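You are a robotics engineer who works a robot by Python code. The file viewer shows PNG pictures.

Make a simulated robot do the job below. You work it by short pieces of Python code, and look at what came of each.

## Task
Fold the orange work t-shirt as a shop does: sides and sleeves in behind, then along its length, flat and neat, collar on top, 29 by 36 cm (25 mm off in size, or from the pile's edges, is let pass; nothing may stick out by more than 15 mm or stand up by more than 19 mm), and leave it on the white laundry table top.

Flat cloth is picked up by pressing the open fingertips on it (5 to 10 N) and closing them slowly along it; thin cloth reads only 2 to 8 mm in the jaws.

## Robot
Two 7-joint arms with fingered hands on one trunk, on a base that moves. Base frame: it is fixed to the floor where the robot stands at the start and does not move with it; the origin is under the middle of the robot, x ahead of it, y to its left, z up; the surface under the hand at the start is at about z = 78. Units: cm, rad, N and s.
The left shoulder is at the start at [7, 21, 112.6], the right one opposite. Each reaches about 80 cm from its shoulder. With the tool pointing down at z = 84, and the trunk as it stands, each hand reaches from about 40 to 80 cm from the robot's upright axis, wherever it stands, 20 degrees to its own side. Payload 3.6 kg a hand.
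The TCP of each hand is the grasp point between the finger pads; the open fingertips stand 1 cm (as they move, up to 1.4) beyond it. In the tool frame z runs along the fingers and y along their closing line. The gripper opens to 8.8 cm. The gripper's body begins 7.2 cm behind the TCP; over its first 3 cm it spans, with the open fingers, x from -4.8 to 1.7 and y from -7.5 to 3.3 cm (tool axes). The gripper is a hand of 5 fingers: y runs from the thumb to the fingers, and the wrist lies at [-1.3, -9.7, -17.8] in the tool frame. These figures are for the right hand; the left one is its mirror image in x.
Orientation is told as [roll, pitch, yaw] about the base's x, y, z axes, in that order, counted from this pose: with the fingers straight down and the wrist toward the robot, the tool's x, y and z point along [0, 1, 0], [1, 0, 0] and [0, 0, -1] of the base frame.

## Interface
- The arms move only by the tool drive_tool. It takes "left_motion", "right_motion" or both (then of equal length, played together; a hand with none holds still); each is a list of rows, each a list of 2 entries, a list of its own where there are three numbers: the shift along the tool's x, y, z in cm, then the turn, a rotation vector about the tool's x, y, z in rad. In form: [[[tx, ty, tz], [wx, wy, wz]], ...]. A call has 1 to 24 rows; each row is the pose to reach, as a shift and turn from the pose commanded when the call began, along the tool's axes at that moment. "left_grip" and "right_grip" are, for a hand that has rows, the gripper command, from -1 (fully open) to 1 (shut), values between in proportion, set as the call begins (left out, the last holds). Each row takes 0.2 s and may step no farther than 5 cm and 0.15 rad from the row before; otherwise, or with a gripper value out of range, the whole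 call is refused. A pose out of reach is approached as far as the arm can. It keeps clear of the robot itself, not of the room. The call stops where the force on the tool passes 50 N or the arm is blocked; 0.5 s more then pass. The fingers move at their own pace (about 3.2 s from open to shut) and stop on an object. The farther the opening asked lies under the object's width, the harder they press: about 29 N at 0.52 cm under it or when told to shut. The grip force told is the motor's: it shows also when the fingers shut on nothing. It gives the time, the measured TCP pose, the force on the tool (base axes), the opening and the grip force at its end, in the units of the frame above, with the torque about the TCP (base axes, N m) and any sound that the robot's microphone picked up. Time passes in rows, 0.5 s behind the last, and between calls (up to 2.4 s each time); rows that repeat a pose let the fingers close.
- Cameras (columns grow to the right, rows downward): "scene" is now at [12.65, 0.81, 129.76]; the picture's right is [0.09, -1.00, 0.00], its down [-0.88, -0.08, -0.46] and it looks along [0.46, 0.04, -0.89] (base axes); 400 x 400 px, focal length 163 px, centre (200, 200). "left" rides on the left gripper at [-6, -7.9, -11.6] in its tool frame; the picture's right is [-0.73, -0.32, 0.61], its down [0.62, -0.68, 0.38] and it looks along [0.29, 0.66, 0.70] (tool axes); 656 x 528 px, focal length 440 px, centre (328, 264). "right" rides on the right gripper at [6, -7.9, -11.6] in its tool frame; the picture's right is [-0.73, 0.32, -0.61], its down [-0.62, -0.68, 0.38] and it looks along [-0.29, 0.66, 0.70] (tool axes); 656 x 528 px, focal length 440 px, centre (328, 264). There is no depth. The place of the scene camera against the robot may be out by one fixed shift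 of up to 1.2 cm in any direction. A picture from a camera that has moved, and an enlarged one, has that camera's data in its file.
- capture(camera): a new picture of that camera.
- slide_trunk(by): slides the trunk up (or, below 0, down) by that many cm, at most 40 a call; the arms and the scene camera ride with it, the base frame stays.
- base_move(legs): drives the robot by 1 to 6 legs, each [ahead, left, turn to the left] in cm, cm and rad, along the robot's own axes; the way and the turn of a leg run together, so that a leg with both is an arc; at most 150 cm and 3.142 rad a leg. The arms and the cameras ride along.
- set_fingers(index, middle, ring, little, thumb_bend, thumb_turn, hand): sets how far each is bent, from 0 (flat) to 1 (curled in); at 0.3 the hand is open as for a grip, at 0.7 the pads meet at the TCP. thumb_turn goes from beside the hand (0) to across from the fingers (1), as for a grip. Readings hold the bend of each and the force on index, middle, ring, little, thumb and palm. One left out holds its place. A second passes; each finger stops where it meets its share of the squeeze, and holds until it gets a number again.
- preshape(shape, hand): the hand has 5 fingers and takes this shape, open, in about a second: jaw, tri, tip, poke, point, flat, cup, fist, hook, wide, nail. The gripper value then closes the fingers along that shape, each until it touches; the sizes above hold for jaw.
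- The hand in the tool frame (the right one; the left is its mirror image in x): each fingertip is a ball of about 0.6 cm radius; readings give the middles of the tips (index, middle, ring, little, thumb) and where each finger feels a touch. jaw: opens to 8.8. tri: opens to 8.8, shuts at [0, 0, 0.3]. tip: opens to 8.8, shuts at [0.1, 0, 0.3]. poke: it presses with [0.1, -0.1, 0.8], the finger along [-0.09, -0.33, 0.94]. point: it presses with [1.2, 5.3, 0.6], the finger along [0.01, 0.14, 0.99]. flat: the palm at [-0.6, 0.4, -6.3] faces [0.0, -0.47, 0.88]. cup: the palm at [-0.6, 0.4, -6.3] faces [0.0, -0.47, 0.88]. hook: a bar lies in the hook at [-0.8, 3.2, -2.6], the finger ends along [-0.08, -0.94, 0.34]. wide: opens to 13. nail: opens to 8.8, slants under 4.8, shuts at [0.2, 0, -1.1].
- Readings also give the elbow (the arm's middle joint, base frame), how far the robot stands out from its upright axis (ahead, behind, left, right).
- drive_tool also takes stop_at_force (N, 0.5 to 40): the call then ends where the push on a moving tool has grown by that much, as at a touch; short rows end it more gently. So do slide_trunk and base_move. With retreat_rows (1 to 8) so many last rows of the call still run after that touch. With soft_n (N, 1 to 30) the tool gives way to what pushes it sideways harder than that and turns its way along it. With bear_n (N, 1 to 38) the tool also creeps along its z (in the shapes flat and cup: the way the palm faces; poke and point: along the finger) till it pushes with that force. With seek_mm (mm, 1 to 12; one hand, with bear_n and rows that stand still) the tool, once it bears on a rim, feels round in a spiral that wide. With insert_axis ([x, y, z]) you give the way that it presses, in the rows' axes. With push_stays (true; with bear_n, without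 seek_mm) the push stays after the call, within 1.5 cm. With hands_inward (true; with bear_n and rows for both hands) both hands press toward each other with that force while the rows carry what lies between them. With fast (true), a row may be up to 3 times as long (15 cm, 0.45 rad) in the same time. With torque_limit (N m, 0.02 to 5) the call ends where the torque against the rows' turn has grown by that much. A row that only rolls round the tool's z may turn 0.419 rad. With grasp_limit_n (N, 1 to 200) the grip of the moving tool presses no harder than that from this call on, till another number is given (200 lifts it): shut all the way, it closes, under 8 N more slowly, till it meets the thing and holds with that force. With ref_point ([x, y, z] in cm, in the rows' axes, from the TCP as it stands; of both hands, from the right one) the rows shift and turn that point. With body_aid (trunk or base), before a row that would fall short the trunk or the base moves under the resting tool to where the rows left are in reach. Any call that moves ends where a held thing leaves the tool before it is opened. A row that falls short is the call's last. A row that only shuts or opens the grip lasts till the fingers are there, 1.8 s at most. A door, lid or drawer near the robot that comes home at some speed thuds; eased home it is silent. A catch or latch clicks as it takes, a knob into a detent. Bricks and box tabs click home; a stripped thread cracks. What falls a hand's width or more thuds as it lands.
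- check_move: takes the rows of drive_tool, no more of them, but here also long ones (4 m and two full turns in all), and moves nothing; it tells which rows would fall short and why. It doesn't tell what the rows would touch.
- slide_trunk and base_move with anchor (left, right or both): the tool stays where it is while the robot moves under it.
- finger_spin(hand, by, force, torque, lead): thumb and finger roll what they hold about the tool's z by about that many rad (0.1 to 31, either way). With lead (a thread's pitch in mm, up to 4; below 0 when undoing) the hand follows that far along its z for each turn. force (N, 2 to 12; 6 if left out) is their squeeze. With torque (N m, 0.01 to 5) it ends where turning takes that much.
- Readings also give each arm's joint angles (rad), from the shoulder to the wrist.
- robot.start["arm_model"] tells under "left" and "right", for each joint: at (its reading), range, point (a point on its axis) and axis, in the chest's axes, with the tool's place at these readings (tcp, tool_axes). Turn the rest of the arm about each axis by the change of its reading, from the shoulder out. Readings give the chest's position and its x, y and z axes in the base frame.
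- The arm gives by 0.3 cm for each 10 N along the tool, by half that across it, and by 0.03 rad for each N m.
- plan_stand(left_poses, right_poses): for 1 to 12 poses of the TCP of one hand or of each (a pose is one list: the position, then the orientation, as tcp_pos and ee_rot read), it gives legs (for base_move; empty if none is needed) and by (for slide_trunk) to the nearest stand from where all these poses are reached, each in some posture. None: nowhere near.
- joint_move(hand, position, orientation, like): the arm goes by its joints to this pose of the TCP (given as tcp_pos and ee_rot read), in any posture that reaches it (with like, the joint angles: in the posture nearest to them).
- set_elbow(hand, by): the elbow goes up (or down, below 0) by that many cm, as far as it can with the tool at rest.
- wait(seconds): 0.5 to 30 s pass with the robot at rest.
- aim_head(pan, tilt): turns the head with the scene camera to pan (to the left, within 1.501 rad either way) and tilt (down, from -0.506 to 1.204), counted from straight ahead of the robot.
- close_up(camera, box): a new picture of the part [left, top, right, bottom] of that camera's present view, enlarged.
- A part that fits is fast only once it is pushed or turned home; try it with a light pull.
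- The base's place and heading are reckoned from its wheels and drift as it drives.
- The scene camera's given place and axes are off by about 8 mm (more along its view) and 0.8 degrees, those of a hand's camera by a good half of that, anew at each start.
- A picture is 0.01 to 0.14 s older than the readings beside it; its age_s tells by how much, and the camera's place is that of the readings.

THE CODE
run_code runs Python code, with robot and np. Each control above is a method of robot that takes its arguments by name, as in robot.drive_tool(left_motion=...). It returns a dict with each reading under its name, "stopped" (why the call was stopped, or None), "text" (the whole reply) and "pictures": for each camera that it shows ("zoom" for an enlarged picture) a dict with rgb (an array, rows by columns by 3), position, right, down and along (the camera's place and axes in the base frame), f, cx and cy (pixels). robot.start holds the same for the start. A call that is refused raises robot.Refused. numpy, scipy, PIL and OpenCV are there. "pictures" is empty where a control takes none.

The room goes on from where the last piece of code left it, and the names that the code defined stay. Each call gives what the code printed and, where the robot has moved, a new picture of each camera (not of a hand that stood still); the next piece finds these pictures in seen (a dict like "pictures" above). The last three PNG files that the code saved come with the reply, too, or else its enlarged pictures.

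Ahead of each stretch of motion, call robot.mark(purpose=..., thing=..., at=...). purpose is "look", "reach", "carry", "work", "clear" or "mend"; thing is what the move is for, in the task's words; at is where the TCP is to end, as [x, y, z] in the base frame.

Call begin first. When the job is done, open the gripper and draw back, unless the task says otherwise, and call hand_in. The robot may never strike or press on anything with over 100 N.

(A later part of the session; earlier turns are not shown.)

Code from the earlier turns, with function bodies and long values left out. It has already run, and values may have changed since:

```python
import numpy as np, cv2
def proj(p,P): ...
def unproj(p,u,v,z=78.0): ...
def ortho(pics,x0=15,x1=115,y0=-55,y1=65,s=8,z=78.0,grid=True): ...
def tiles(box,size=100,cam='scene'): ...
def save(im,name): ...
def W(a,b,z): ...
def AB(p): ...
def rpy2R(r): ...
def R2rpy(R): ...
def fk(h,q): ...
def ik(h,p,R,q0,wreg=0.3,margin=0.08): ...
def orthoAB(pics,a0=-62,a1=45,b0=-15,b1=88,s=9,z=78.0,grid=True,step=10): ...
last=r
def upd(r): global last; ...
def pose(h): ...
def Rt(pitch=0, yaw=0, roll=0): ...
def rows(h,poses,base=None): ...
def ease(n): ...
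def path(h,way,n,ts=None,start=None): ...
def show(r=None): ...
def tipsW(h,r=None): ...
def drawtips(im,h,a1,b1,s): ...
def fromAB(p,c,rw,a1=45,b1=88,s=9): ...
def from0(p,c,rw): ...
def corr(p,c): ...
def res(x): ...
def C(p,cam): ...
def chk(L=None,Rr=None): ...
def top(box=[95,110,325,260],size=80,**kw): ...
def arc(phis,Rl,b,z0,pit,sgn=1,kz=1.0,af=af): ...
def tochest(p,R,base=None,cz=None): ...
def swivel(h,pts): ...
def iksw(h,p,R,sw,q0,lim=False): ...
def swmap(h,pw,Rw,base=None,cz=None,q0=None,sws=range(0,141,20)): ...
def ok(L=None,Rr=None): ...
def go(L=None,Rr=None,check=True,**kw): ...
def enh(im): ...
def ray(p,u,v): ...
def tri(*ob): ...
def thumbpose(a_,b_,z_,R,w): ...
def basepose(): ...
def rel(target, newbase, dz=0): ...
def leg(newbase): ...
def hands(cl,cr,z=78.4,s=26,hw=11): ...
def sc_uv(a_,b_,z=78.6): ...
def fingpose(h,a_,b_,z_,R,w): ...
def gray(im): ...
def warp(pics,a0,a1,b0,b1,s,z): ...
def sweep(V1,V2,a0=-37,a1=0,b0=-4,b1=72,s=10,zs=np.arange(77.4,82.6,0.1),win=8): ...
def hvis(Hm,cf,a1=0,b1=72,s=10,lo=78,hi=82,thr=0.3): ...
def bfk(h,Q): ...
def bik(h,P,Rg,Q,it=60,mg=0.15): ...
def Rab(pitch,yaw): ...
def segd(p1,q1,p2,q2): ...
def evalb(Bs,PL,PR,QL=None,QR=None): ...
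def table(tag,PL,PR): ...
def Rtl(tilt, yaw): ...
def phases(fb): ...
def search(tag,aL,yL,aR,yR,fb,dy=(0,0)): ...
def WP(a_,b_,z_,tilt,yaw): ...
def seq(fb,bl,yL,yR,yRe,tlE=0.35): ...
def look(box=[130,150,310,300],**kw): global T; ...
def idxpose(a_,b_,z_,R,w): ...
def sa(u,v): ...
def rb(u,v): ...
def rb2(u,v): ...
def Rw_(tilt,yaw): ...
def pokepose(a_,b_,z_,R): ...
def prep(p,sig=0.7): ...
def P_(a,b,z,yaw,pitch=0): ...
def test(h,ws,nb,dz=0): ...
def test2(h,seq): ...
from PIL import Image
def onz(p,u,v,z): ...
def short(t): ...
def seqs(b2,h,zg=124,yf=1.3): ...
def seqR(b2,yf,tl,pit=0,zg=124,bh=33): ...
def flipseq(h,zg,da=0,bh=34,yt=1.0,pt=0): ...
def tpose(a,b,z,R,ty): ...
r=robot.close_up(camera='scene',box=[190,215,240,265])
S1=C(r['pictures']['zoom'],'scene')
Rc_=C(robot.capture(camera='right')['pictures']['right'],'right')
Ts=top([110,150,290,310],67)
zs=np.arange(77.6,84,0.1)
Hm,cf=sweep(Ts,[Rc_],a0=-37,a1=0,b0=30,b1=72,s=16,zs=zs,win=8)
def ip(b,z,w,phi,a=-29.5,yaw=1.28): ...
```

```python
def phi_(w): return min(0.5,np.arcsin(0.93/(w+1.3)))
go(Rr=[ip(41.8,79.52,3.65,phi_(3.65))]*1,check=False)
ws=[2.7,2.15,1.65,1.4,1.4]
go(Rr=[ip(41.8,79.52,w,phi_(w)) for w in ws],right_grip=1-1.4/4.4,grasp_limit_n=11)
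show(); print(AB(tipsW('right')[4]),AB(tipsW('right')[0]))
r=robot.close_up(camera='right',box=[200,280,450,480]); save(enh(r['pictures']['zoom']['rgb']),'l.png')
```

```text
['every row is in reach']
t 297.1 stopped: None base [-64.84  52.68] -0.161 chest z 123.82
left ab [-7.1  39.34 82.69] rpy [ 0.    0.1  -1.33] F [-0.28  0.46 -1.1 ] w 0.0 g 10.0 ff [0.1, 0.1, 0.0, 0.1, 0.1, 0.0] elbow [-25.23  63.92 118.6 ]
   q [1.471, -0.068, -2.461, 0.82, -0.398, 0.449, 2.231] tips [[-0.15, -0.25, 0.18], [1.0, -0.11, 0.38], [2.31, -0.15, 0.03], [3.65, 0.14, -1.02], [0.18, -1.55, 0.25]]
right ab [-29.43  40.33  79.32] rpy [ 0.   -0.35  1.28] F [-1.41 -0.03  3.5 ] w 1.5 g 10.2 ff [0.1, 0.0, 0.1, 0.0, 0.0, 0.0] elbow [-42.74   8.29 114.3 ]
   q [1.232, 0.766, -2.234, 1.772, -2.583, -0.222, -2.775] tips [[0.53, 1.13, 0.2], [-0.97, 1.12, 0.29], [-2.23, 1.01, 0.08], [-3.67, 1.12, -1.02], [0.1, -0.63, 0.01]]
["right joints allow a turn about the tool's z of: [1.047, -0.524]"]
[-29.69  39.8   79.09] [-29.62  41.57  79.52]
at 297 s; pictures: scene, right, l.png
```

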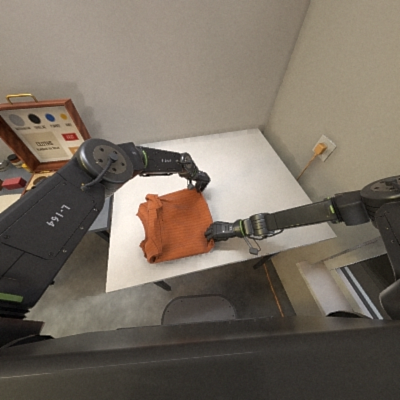

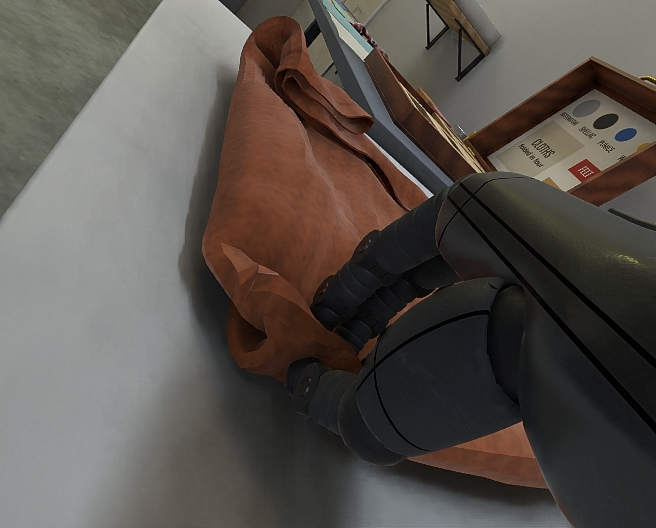

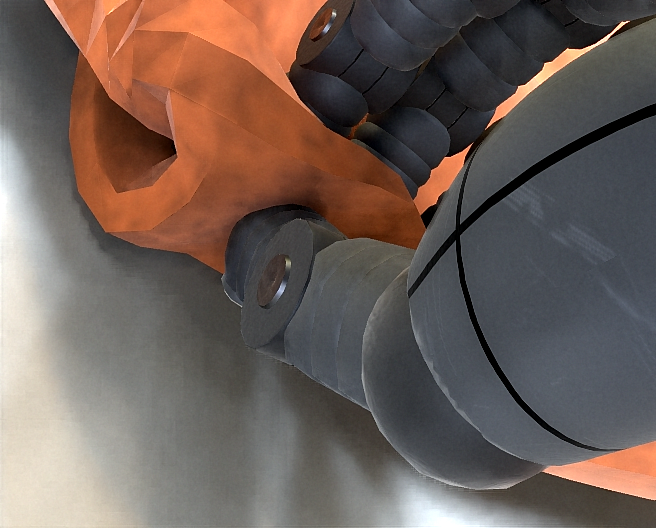

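```python
robot.mark(purpose='work',thing='lift the folded shirt by its fold',at=list(map(float,W(-6.9,38,88))))
go(path('left',[P_(-6.85,38.0,88,-1.35,.03)],7),path('right',[P_(-29.6,38.7,88,1.28,-.1)],7),right_grip=1); show()
r=robot.close_up(camera='scene',box=[125,160,245,280]); im=Image.fromarray(r['pictures']['zoom']['rgb']); im.resize((im.width*2,im.height*2),Image.BICUBIC).save('z.png')
```

```text
['every row is in reach']
t 299.3 stopped: None base [-64.84  52.68] -0.161 chest z 123.82
left ab [-6.83 38.04 88.01] rpy [-0.    0.03 -1.35] F [-1.02  0.03 -1.1 ] w 0.0 g 10.2 ff [0.0, 0.0, 0.0, 0.0, 0.0, 0.0] elbow [-24.16  66.63 121.2 ]
   q [1.545, 0.037, -2.272, 0.965, -0.639, 0.463, 2.368] tips [[-0.15, -0.25, 0.18], [1.0, -0.11, 0.38], [2.31, -0.15, 0.03], [3.65, 0.14, -1.02], [0.18, -1.55, 0.25]]
right ab [-29.58  38.77  87.96] rpy [ 0.01 -0.1   1.28] F [-0.76  0.89 -0.1 ] w 0.51 g 11.7 ff [0.0, 0.0, 0.0, 0.1, 0.1, 0.0] elbow [-39.63   9.11 126.2 ]
   q [1.763, 0.691, -2.532, 2.094, -2.459, 0.042, -2.571] tips [[0.68, 0.86, 0.41], [-1.0, 0.73, 0.28], [-2.27, 0.52, -0.03], [-3.62, 0.58, -0.98], [0.09, -0.7, 0.21]]
["left joints allow a turn about the tool's z of: [0.349, -0.175]", "right joints allow a turn about the tool's z of: [0.873, 0.0]"]
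at 299 s; pictures: scene, right, left, z.png
```

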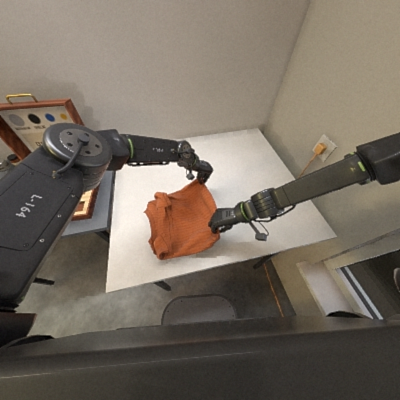

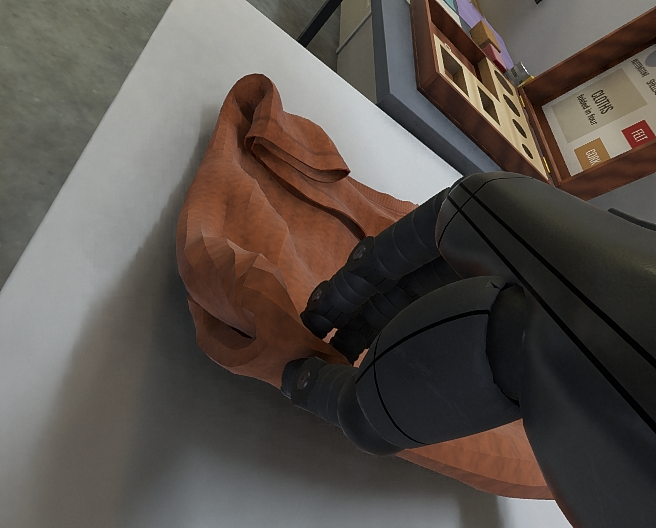

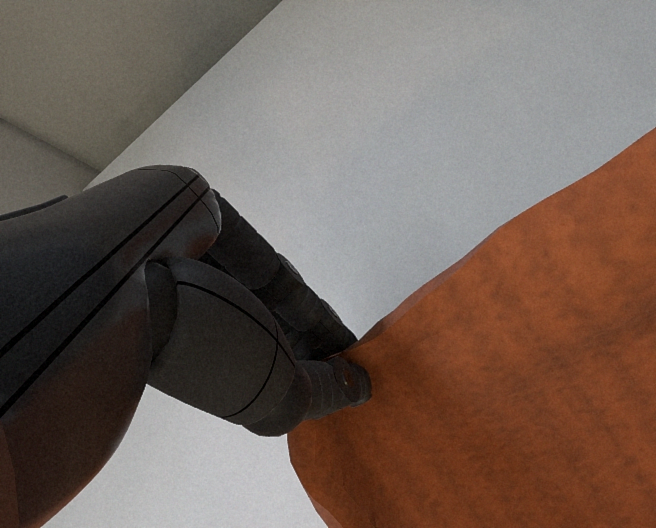

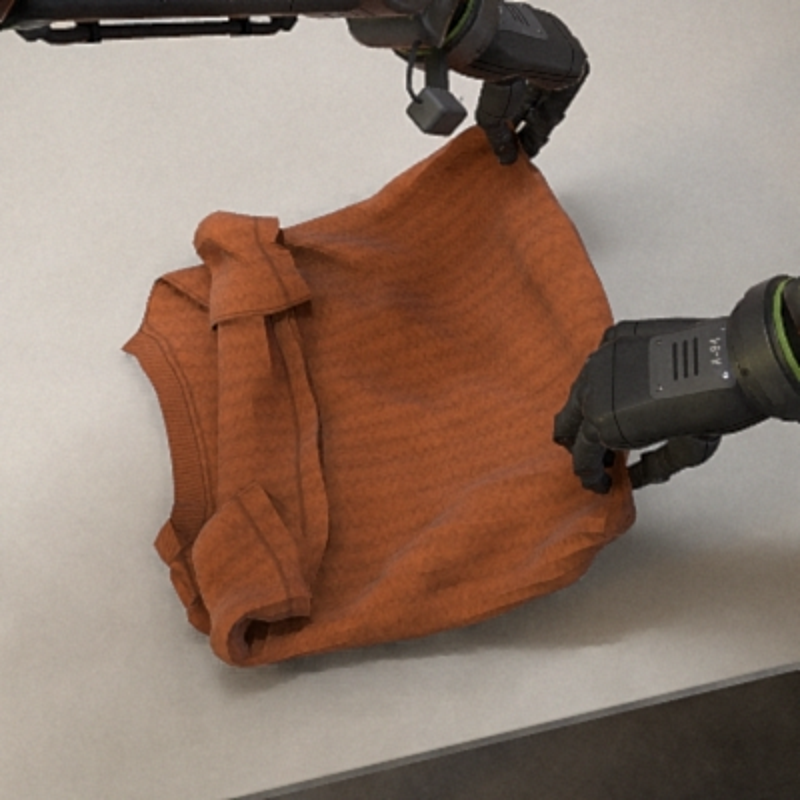

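```python
robot.mark(purpose='work',thing='lift the folded shirt to turn it collar side up',at=list(map(float,W(-6.9,38,104.3))))
upd(robot.slide_trunk(by=16.3)); show()
r=robot.close_up(camera='scene',box=[135,160,255,280]); im=Image.fromarray(r['pictures']['zoom']['rgb']); im.resize((im.width*2,im.height*2),Image.BICUBIC).save('z.png')
```

```text
t 302.0 stopped: None base [-64.84  52.68] -0.161 chest z 140.1
left ab [ -6.81  38.03 104.18] rpy [-0.    0.03 -1.35] F [-0.79 -0.13 -1.6 ] w 0.0 g 9.5 ff [0.0, 0.0, 0.0, 0.0, 0.1, 0.0] elbow [-24.16  66.63 137.3 ]
   q [1.539, 0.038, -2.264, 0.965, -0.654, 0.463, 2.377] tips [[-0.15, -0.25, 0.18], [1.0, -0.11, 0.38], [2.31, -0.15, 0.03], [3.65, 0.14, -1.02], [0.18, -1.55, 0.25]]
right ab [-29.53  38.78 104.14] rpy [ 0.   -0.1   1.28] F [-0.58  0.41  0.7 ] w 0.42 g 11.1 ff [0.1, 0.0, 0.1, 0.0, 0.0, 0.1] elbow [-39.61   9.02 142.3 ]
   q [1.756, 0.695, -2.527, 2.096, -2.574, 0.051, -2.468] tips [[0.52, 0.83, 0.38], [-0.95, 0.68, 0.3], [-2.36, 0.29, 0.17], [-3.6, 0.42, -0.96], [0.09, -0.7, 0.21]]
at 302 s; pictures: scene, right, left, z.png
```

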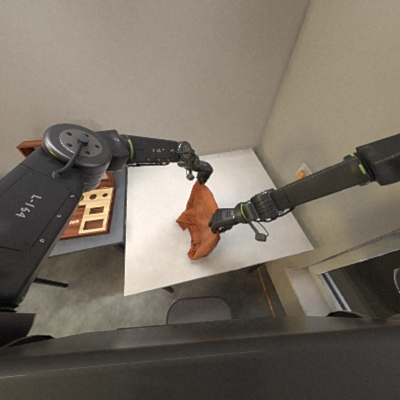

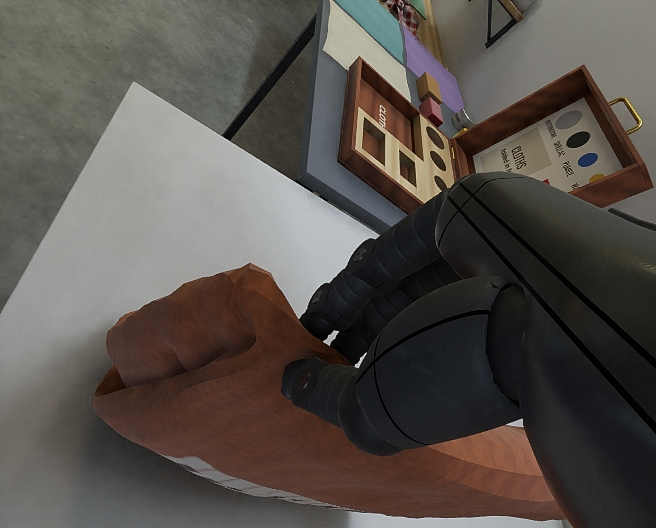

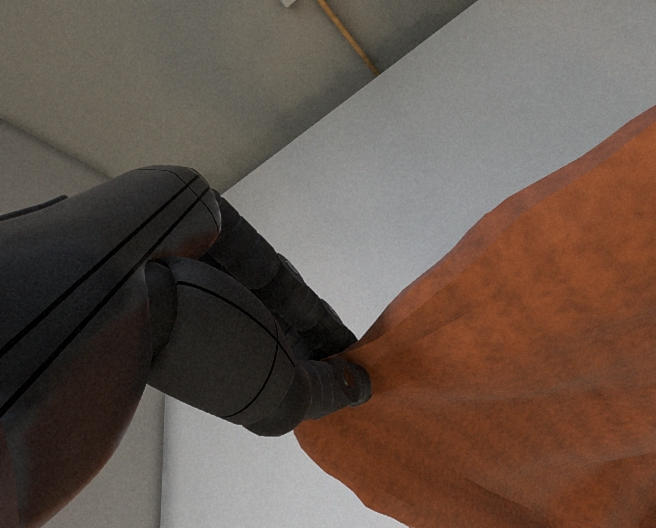

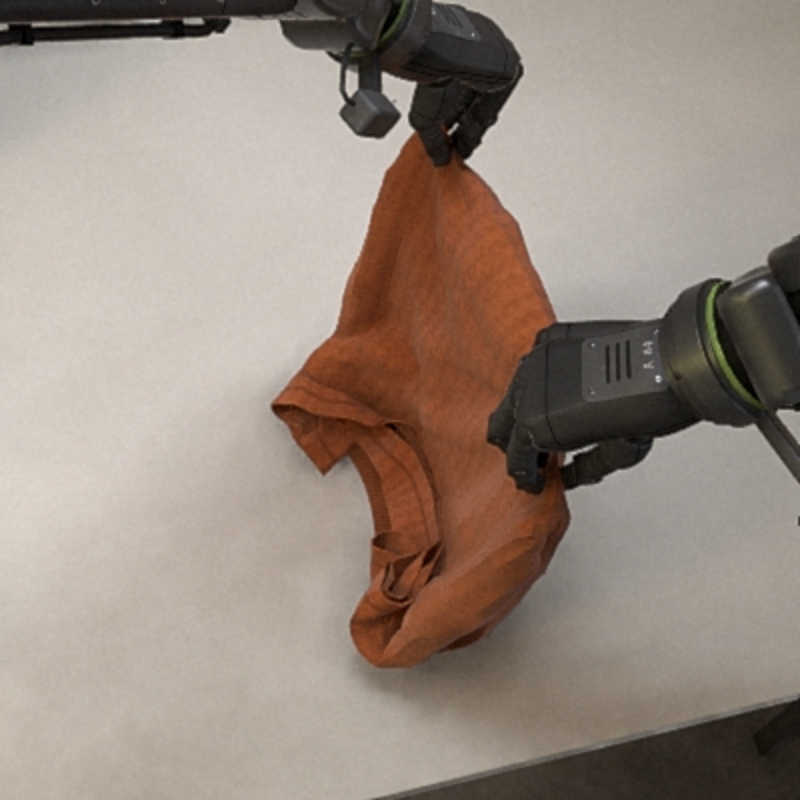

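```python
for a_,b_ in [(-28.5,35),(-26,35),(-26,38),(-23,35),(-23,38)]:
    for yt,pt in [(1.25,0),(1.15,0),(1.2,-0.2),(1.05,0)]:
        ws=[P_((a_-29.5)/2,(b_+38.8)/2,110,(1.28+yt)/2,(pt-.1)/2),P_(a_,b_,116.8,yt,pt)]
        print(a_,b_,yt,pt,short(test('right',ws,tuple(basepose())))[:75], '| L',short(test('left',[P_(a_+24,b_-1,116.8,-1.35)],tuple(basepose())))[:40] if yt==1.25 else '')
```

```text
-28.5 35 1.25 0  row 1, 2 (row 1: joint 3, 7 at its end (1 is at the shoulder); short by 3. | L OK
-28.5 35 1.15 0  row 1, 2 (row 1: joint 3, 7 at its end (1 is at the shoulder); short by 1. | L 
-28.5 35 1.2 -0.2  row 1, 2 (row 1: joint 3, 7 at its end (1 is at the shoulder); short by 3. | L 
-28.5 35 1.05 0 OK | L 
-26 35 1.25 0  row 1, 2 (row 1: joint 3, 7 at its end (1 is at the shoulder); short by 4. | L OK
-26 35 1.15 0  row 1, 2 (row 1: joint 3, 7 at its end (1 is at the shoulder); short by 2. | L 
-26 35 1.2 -0.2  row 1, 2 (row 1: joint 3, 7 at its end (1 is at the shoulder); short by 4. | L 
-26 35 1.05 0  row 2 (row 2: joint 3, 7 at its end (1 is at the shoulder); short by 5.0 c | L 
-26 38 1.25 0  row 1, 2 (row 1: joint 3, 7 at its end (1 is at the shoulder); short by 3. | L OK
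-26 38 1.15 0  row 2 (row 2: joint 3, 7 at its end (1 is at the shoulder); short by 6.0 c | L 
-26 38 1.2 -0.2  row 1, 2 (row 1: joint 3, 7 at its end (1 is at the shoulder); short by 2. | L 
-26 38 1.05 0 OK | L 
-23 35 1.25 0  row 1, 2 (row 1: joint 3, 7 at its end (1 is at the shoulder); short by 5. | L  row 1 (row 1: the arm is stretched; sho
-23 35 1.15 0  row 1, 2 (row 1: joint 3, 7 at its end (1 is at the shoulder); short by 3. | L 
-23 35 1.2 -0.2  row 1, 2 (row 1: joint 3 at its end (1 is at the shoulder); short by 5.6 c | L 
-23 35 1.05 0  row 1, 2 (row 1: joint 3, 7 at its end (1 is at the shoulder); short by 1. | L 
-23 38 1.25 0  row 1, 2 (row 1: joint 3 at its end (1 is at the shoulder); short by 5.3 c | L OK
-23 38 1.15 0  row 1, 2 (row 1: joint 3, 7 at its end (1 is at the shoulder); short by 2. | L 
-23 38 1.2 -0.2  row 1, 2 (row 1: joint 3, 5 at its end (1 is at the shoulder); short by 3. | L 
-23 38 1.05 0  row 2 (row 2: joint 3, 7 at its end (1 is at the shoulder); short by 3.9 c | L
at 303 s; pictures: scene
```

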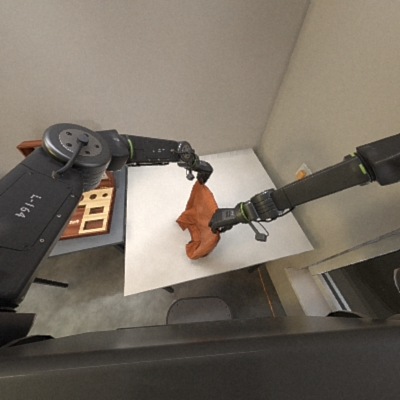

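```python
robot.mark(purpose='work',thing='lift the folded shirt to turn it collar side up',at=list(map(float,W(-5.4,35.2,116))))
go(path('left',[P_(-5.9,36.6,110,-1.38,0),P_(-5.3,35.1,116,-1.4,0)],9),path('right',[P_(-29.4,37.3,110,1.16,-.05),P_(-29.2,36,116,1.05,0)],9)); show()
r=robot.close_up(camera='scene',box=[135,150,275,290]); im=Image.fromarray(r['pictures']['zoom']['rgb']); im.resize((im.width*2,im.height*2),Image.BICUBIC).save('z.png')
```

```text
['every row is in reach']
t 305.4 stopped: None base [-64.84  52.68] -0.161 chest z 140.08
left ab [ -5.35  35.05 116.15] rpy [ 0.   0.  -1.4] F [-2.88 -0.38 -1.5 ] w 0.0 g 9.5 ff [0.0, 0.1, 0.0, 0.0, 0.1, 0.0] elbow [-24.3   66.21 143.  ]
   q [1.716, 0.031, -2.135, 0.955, -0.681, 0.665, 2.436] tips [[-0.15, -0.25, 0.18], [1.0, -0.11, 0.38], [2.31, -0.15, 0.03], [3.65, 0.14, -1.02], [-0.02, -1.46, 0.35]]
right ab [-29.17  35.94 116.15] rpy [0.   0.01 1.05] F [1.66 0.38 0.  ] w 0.42 g 11.6 ff [0.1, 0.1, 0.1, 0.1, 0.0, 0.0] elbow [-45.94   6.24 150.2 ]
   q [2.168, 0.86, -2.501, 2.34, -1.758, 0.358, -2.911] tips [[0.52, 0.83, 0.38], [-1.01, 0.73, 0.24], [-2.37, 0.54, 0.21], [-3.6, 0.42, -0.96], [0.09, -0.7, 0.21]]
["left joints allow a turn about the tool's z of: [0.349, -0.349]", "right joints allow a turn about the tool's z of: [0.0, 0.0]"]
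at 305 s; pictures: scene, right, left, z.png
```

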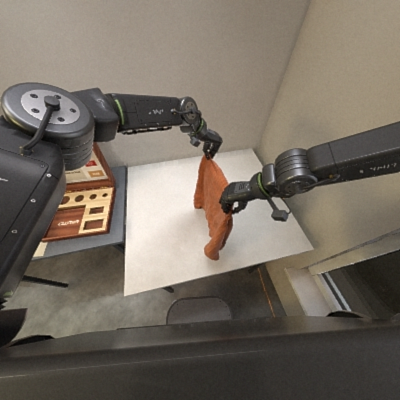

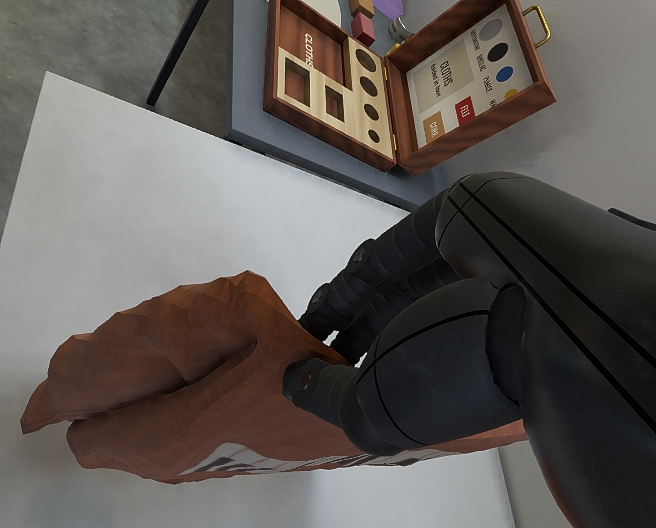

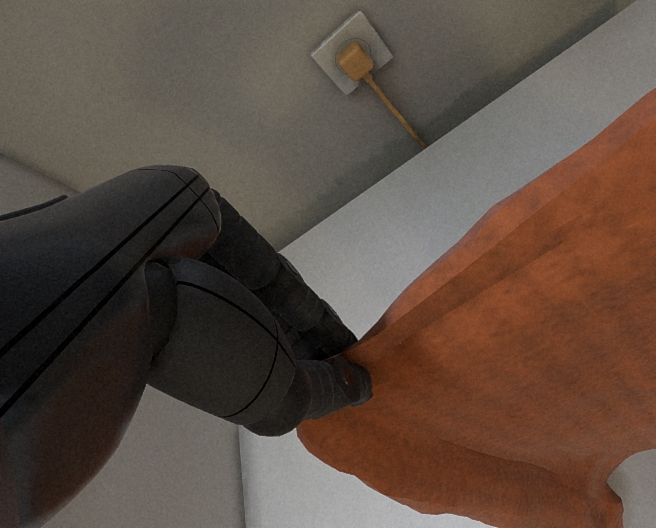

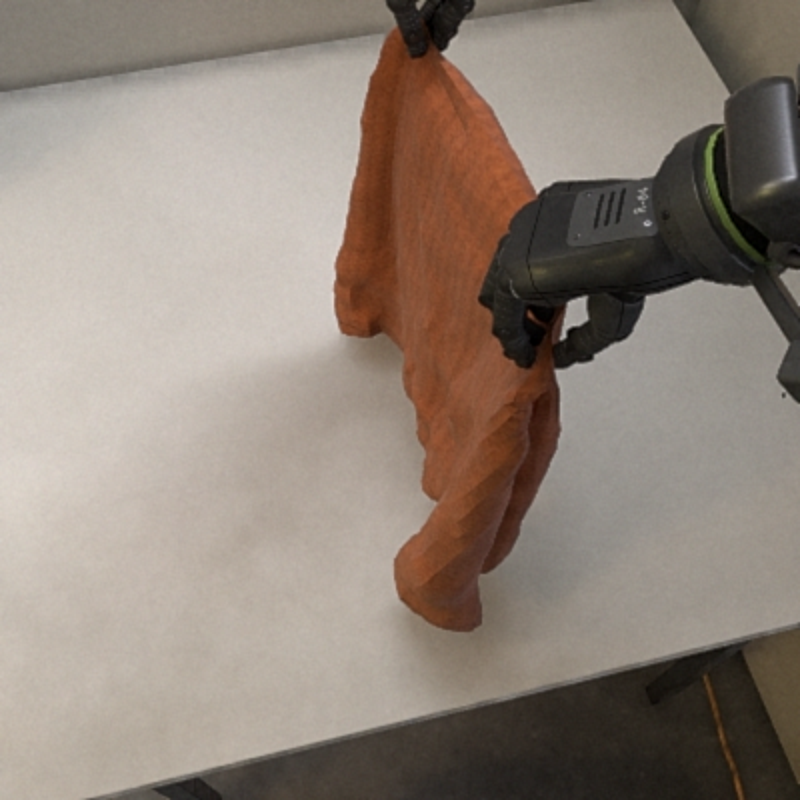

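```python
r=robot.close_up(camera='scene',box=[180,200,250,270]); S1=C(r['pictures']['zoom'],'scene'); Image.fromarray(S1['rgb']).resize((800,800),Image.BICUBIC).save('z.png')
r=robot.close_up(camera='right',box=[0,250,330,515]); R1=C(r['pictures']['zoom'],'right'); save(enh(R1['rgb']),'r.png'); print(R1['rgb'].shape)
r=robot.close_up(camera='left',box=[400,330,656,528]); L1=C(r['pictures']['zoom'],'left'); save(enh(L1['rgb']),'l.png')
```

```text
(528, 656, 3)
at 306 s; pictures: z.png, r.png, l.png
```

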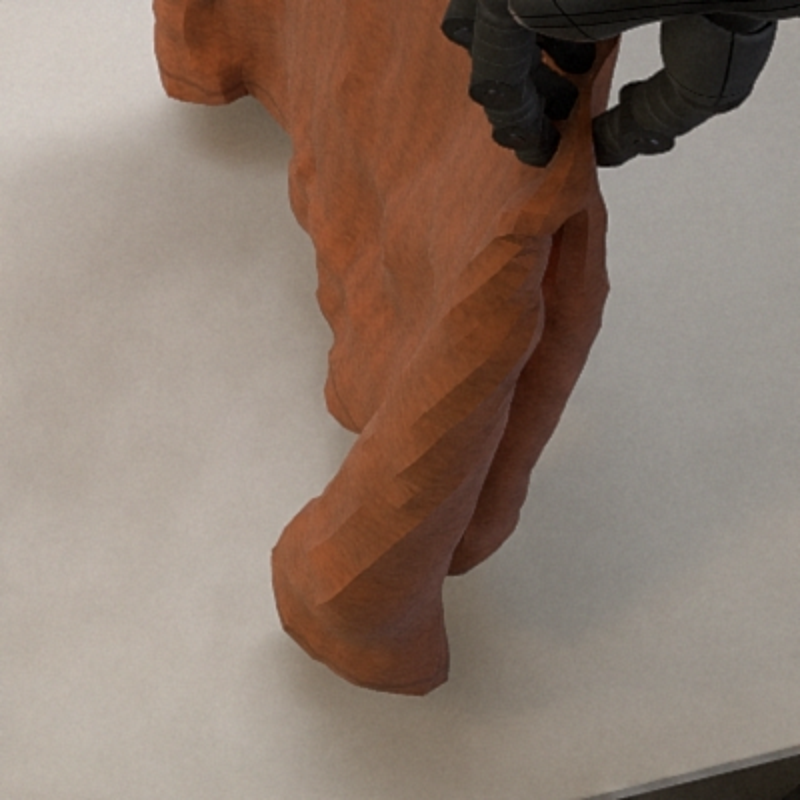

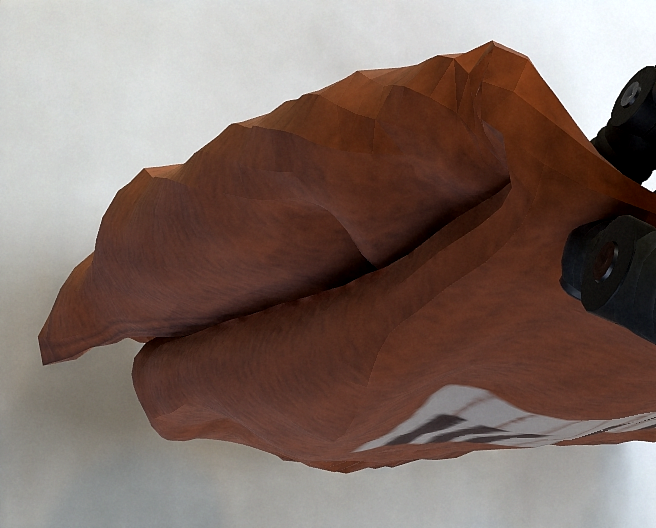

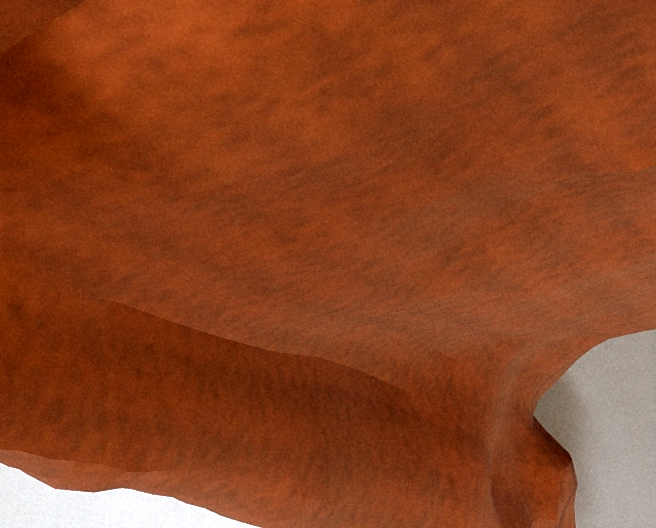

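```python
print('hem near',tri((S1,425/2,695/2),(R1,43,364)), tri((S1,447/2,680/2),(R1,43,364)),tri((S1,360/2,688/2),(R1,38,337)))
print('shoulder near',tri((S1,455/2,575/2),(R1,133,365)),tri((S1,490/2,560/2),(R1,163,438)))
print('crest corner',tri((S1,550/2,237/2),(R1,510,183)))
for u,v in [(170,97),(225,104),(293,140),(330,410),(275,560)]: print(u,v,onz(S1,u/2,v/2,80))
```

```text
hem near (array([-33.86,  37.79,  78.2 ]), [0.1, 0.1]) (array([-34.21,  37.37,  81.86]), [0.02, 0.02]) (array([-33.37,  39.66,  76.44]), [0.99, 0.99])
shoulder near (array([-31.62,  36.76,  86.68]), [0.03, 0.03]) (array([-29.42,  34.18,  80.69]), [0.31, 0.31])
crest corner (array([-30.81,  36.81, 114.38]), [0.42, 0.42])
170 97 [-4.49 42.37 80.  ]
225 104 [-5.47 39.85 80.  ]
293 140 [-8.15 37.12 80.  ]
330 410 [-21.67  38.8   80.  ]
275 560 [-27.53  42.7   80.  ]
at 306 s; pictures: none, as the robot has not moved
```

```python
robot.mark(purpose='carry',thing='lay the folded shirt down collar side up',at=list(map(float,W(-5.0,55,99))))
Lp=path('left',[P_(-5.4,41,113.3,-1.4,0),P_(-5.2,48,107,-1.4,-.08),P_(-5.0,55,99.5,-1.38,-.15)],16,ts=[0,.27,.63,1])
Rp=path('right',[P_(-28.9,41.9,113.3,1.08,0),P_(-28.6,48.9,107,1.18,0.05),P_(-28.4,55.9,99.5,1.26,.12)],16,ts=[0,.27,.63,1])
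go(Lp,Rp); show()
r=robot.close_up(camera='scene',box=[135,150,275,290]); im=Image.fromarray(r['pictures']['zoom']['rgb']); im.resize((im.width*2,im.height*2),Image.BICUBIC).save('z.png')
```

```text
['every row is in reach']
t 310.9 stopped: None base [-64.84  52.68] -0.161 chest z 140.09
left ab [-5.01 54.94 99.45] rpy [-0.   -0.15 -1.38] F [-1.25  0.2  -0.9 ] w 0.0 g 10.5 ff [0.0, 0.0, 0.1, 0.1, 0.0, 0.0] elbow [-26.46  82.27 131.  ]
   q [1.265, 0.56, -1.892, 1.108, -0.648, 0.532, 1.796] tips [[-0.15, -0.25, 0.18], [1.0, -0.11, 0.38], [2.31, -0.15, 0.03], [3.65, 0.14, -1.02], [0.17, -1.44, 0.28]]
right ab [-28.41  55.97  99.5 ] rpy [-0.    0.11  1.26] F [0.33 0.46 0.1 ] w 0.42 g 11.1 ff [0.1, 0.1, 0.0, 0.0, 0.1, 0.0] elbow [-31.72  23.71 134.2 ]
   q [1.431, 0.162, -2.155, 1.805, -2.239, 0.546, -2.529] tips [[0.52, 0.83, 0.38], [-1.01, 0.73, 0.24], [-2.4, 0.44, 0.07], [-3.6, 0.42, -0.96], [0.09, -0.7, 0.21]]
["left joints allow a turn about the tool's z of: [0.698, -3.142]", "right joints allow a turn about the tool's z of: [1.745, -0.175]"]
at 311 s; pictures: scene, right, left, z.png
```

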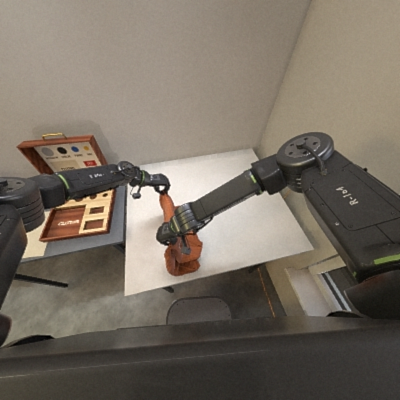

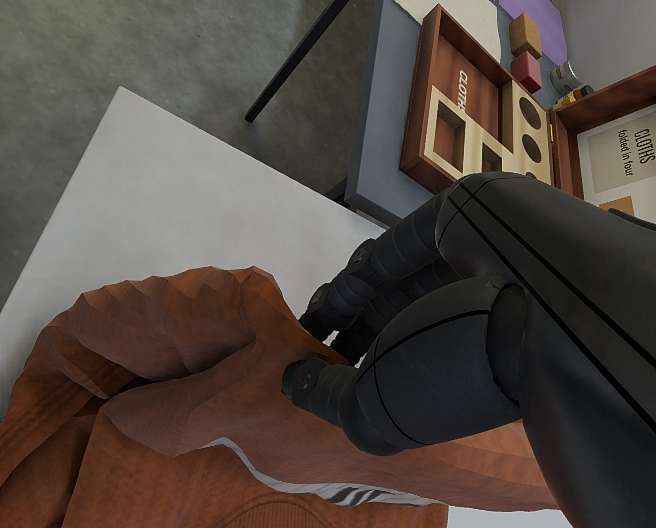

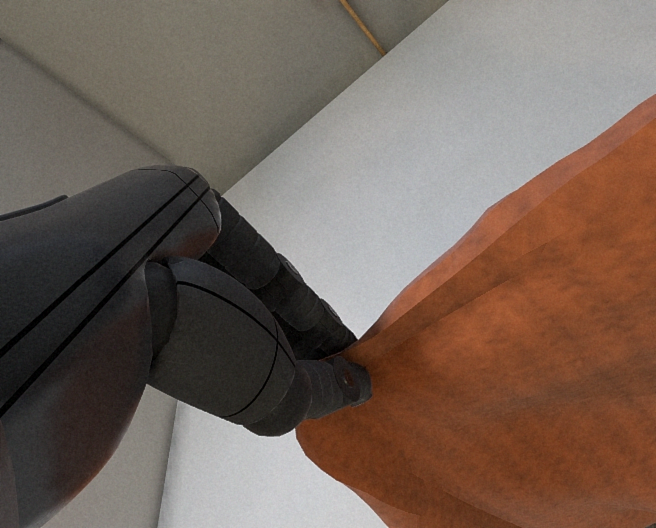

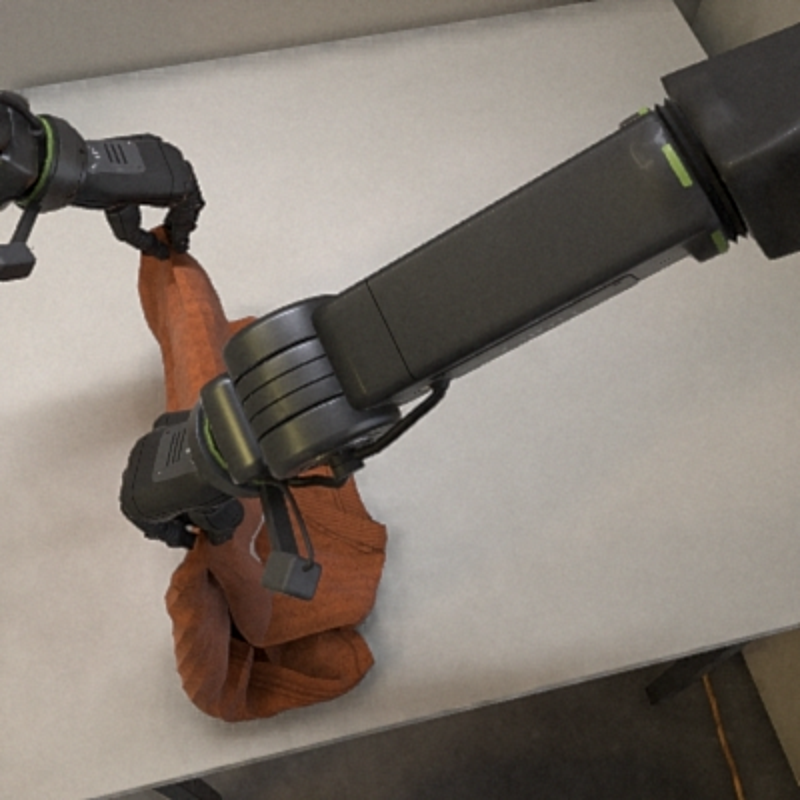

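```python
r=robot.close_up(camera='scene',box=[155,225,215,285]); S1=C(r['pictures']['zoom'],'scene'); Image.fromarray(enh(S1['rgb'])).resize((800,800),Image.BICUBIC).save('z.png')
r=robot.close_up(camera='right',box=[0,260,330,528]); R1=C(r['pictures']['zoom'],'right'); save(enh(R1['rgb']),'r.png')
look([140,190,240,290],b0=30,b1=70,s=18,z=79.3)
```

```text
at 311 s; pictures: z.png, r.png, o.png
```

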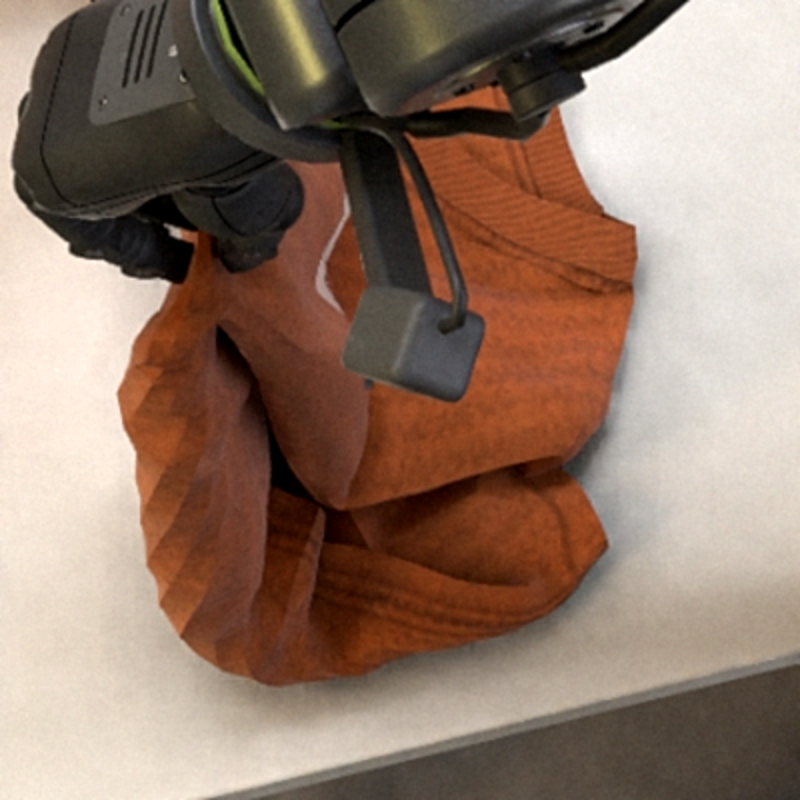

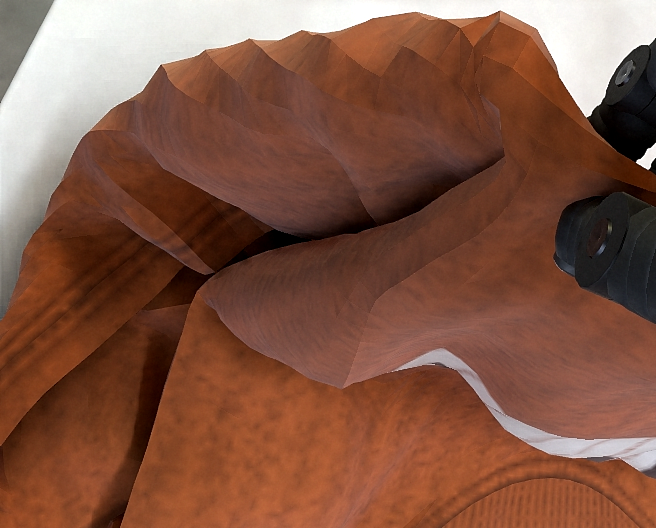

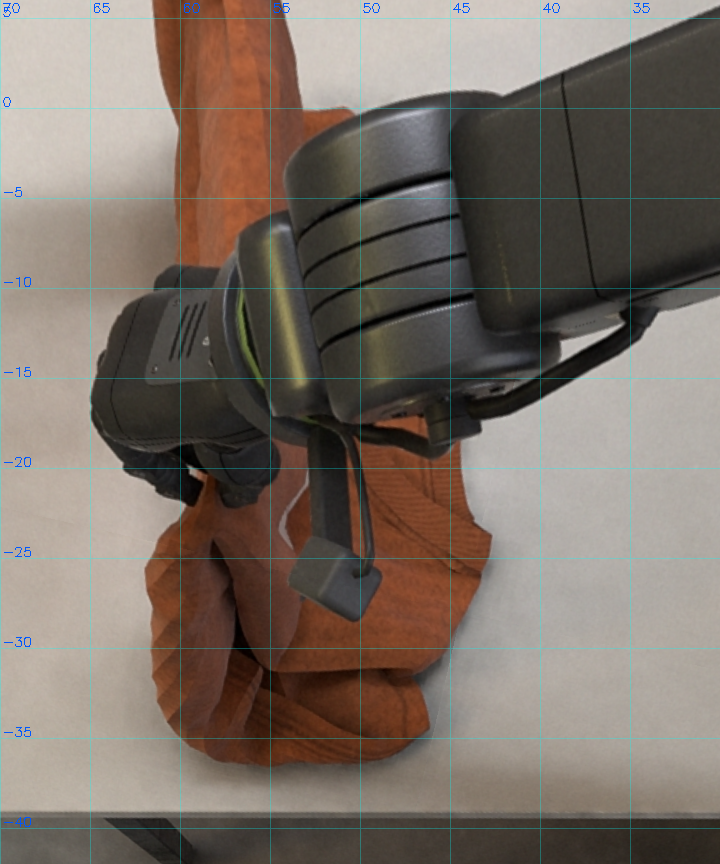

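```python
cz=last['chest position'][2]; bb=tuple(basepose())
for dz in (-8,-12):
    print(dz,short(test2('right',[(pose('right'),bb,dz),(P_(-28,64,92.5,1.26,.15),bb,dz),(P_(-27.6,71,85.5,1.26,.2),bb,dz),(P_(-27.4,75,80.4,1.26,.2),bb,dz)])),
      short(test2('left',[(pose('left'),bb,dz),(P_(-4.7,63,92.5,-1.38,-.2),bb,dz),(P_(-4.3,70,85.5,-1.38,-.25),bb,dz),(P_(-4.1,74,80.4,-1.38,-.3),bb,dz)])))
```

```text
-8  row 4 (row 4: the arm would meet the robot's body; short by 5.4 cm and 0.  row 4 (row 4: the arm is stretched; short by 4.7 cm and 0.
-12  row 4 (row 4: the arm would meet the robot's body; short by 3.7 cm and 0.  row 4 (row 4: the arm is stretched; short by 1.3 cm and 0.
at 311 s; pictures: scene
```

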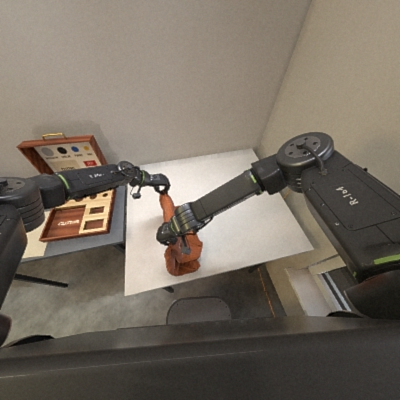

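```python
for nb_,dz in [(bb,-17),((-63,57,-0.16),-12),((-62,57,-0.16),-14),((-62,55,-0.08),-14)]:
    print(nb_,dz,short(test2('right',[(pose('right'),nb_,0),(P_(-28,62,94,1.26,.1),nb_,0),(P_(-28,62,94,1.26,.1),nb_,dz),(P_(-27.6,71,85.5,1.26,.1),nb_,dz),(P_(-27.4,75,80.4,1.26,.1),nb_,dz)])),
      short(test2('left',[(pose('left'),nb_,0),(P_(-4.7,61,94,-1.38,-.2),nb_,dz),(P_(-4.3,70,85.5,-1.38,-.2),nb_,dz),(P_(-4.1,74,80.4,-1.38,-.2),nb_,dz)])))
```

```text
(np.float64(-64.83521612823237), np.float64(52.677654729427736), np.float64(-0.1610663856865359)) -17 OK OK
(-63, 57, -0.16) -12 OK OK
(-62, 57, -0.16) -14 OK OK
(-62, 55, -0.08) -14 OK OK
at 311 s; pictures: scene
```

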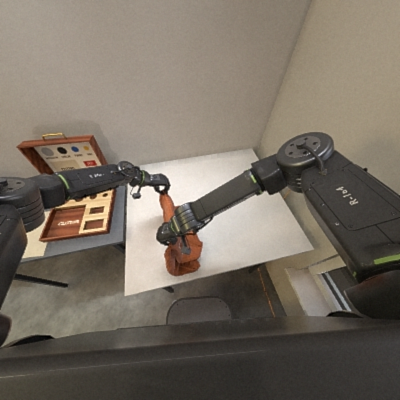

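```python
robot.mark(purpose='carry',thing='lay the folded shirt down collar side up',at=list(map(float,W(-4.3,74,80.5))))
go(path('left',[P_(-4.8,62,92.8,-1.38,-.2)],7),path('right',[P_(-28.1,62.9,92.8,1.26,.12)],7))
upd(robot.slide_trunk(by=-17,anchor='both')); show()
r=robot.close_up(camera='scene',box=[105,170,245,300]); im=Image.fromarray(r['pictures']['zoom']['rgb']); im.resize((im.width*2,im.height*2),Image.BICUBIC).save('z.png')
```

```text
['every row is in reach']
t 316.4 stopped: None base [-64.84  52.68] -0.161 chest z 123.23
left ab [-4.76 62.06 92.86] rpy [ 0.   -0.2  -1.38] F [-1.15  0.21 -1.3 ] w 0.0 g 9.8 ff [0.0, 0.1, 0.0, 0.0, 0.0, 0.1] elbow [-29.04  89.85 119.7 ]
   q [1.449, 0.845, -1.864, 1.361, -0.689, 0.661, 1.873] tips [[-0.28, -0.03, 0.24], [1.0, -0.11, 0.38], [2.31, -0.15, 0.03], [3.65, 0.14, -1.02], [0.17, -1.44, 0.28]]
right ab [-28.05  62.93  92.85] rpy [0.   0.12 1.26] F [ 0.41 -0.03  0.  ] w 0.42 g 10.9 ff [0.0, 0.0, 0.0, 0.1, 0.1, 0.0] elbow [-30.52  27.46 120.6 ]
   q [1.515, 0.049, -1.887, 1.819, -1.974, 0.801, -2.623] tips [[0.52, 0.83, 0.38], [-1.01, 0.73, 0.24], [-2.4, 0.44, 0.07], [-3.6, 0.42, -0.96], [0.09, -0.7, 0.21]]
at 316 s; pictures: scene, right, left, z.png
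```

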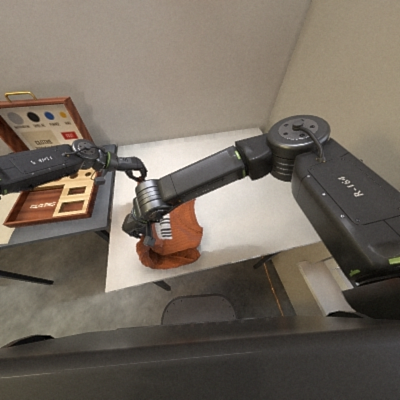

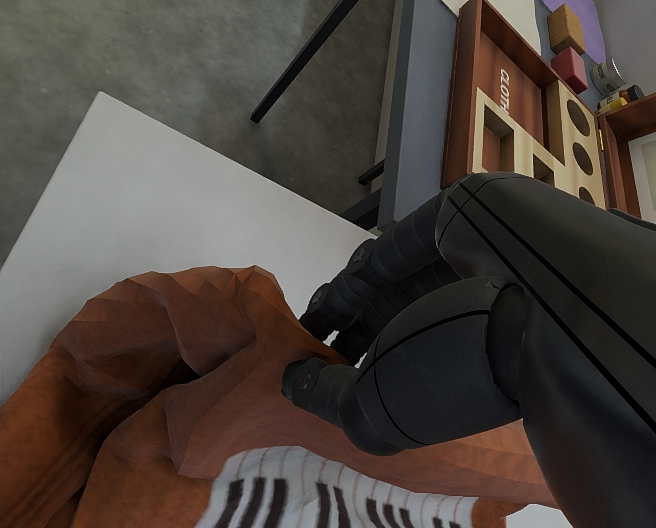

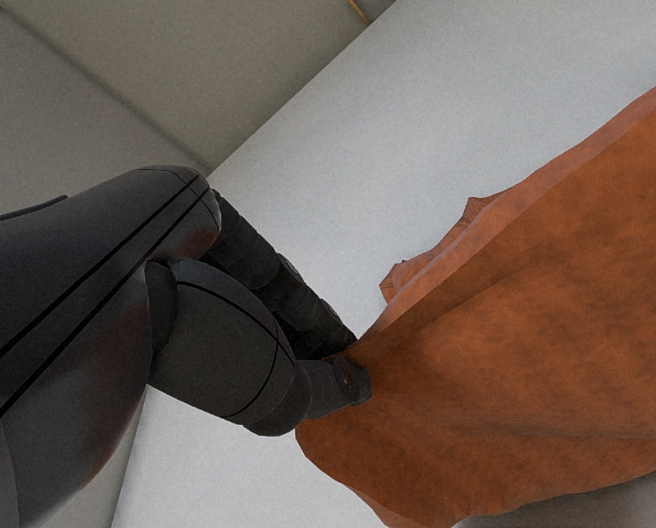

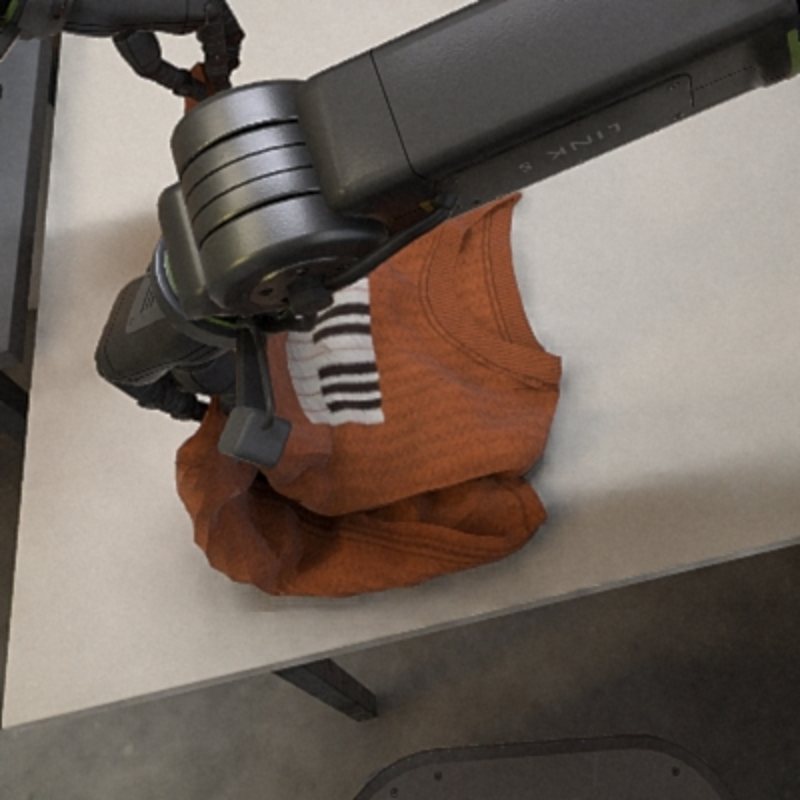

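```python
Lp=path('left',[P_(-4.6,69.3,86.3,-1.38,-.22),P_(-4.5,74.2,81.0,-1.38,-.25)],10,ts=[0,.55,1])
Rp=path('right',[P_(-27.8,70.2,86.3,1.26,.12),P_(-27.6,75.1,81.0,1.26,.12)],10,ts=[0,.55,1])
go(Lp,Rp); show()
look([95,160,255,300],b0=30,b1=84,s=16,z=79.5)
```

```text
['every row is in reach']
t 319.0 stopped: None base [-64.84  52.68] -0.161 chest z 123.09
left ab [-4.58 74.15 80.92] rpy [-0.   -0.24 -1.38] F [-0.72  0.08 -0.3 ] w 0.0 g 10.5 ff [0.0, 0.0, 0.0, 0.0, 0.1, 0.1] elbow [-31.05  89.11 111.5 ]
   q [1.061, 0.803, -1.644, 0.817, -0.445, 0.962, 1.295] tips [[-0.23, -0.18, 0.18], [1.0, -0.11, 0.38], [2.31, -0.15, 0.03], [3.65, 0.14, -1.02], [0.17, -1.44, 0.28]]
right ab [-27.69  74.96  80.85] rpy [-0.    0.13  1.27] F [0.59 0.1  1.5 ] w 0.42 g 11.2 ff [0.0, 0.0, 0.0, 0.1, 0.0, 0.0] elbow [-36.45  39.96 106.7 ]
   q [0.965, -0.33, -1.73, 1.126, -2.204, 0.869, -2.978] tips [[0.52, 0.83, 0.38], [-1.01, 0.73, 0.24], [-2.4, 0.44, 0.07], [-3.6, 0.42, -0.96], [0.09, -0.7, 0.21]]
["left joints allow a turn about the tool's z of: [0.349, -3.665]", "right joints allow a turn about the tool's z of: [0.175, 0.0]"]
at 319 s; pictures: scene, right, left, o.png
```

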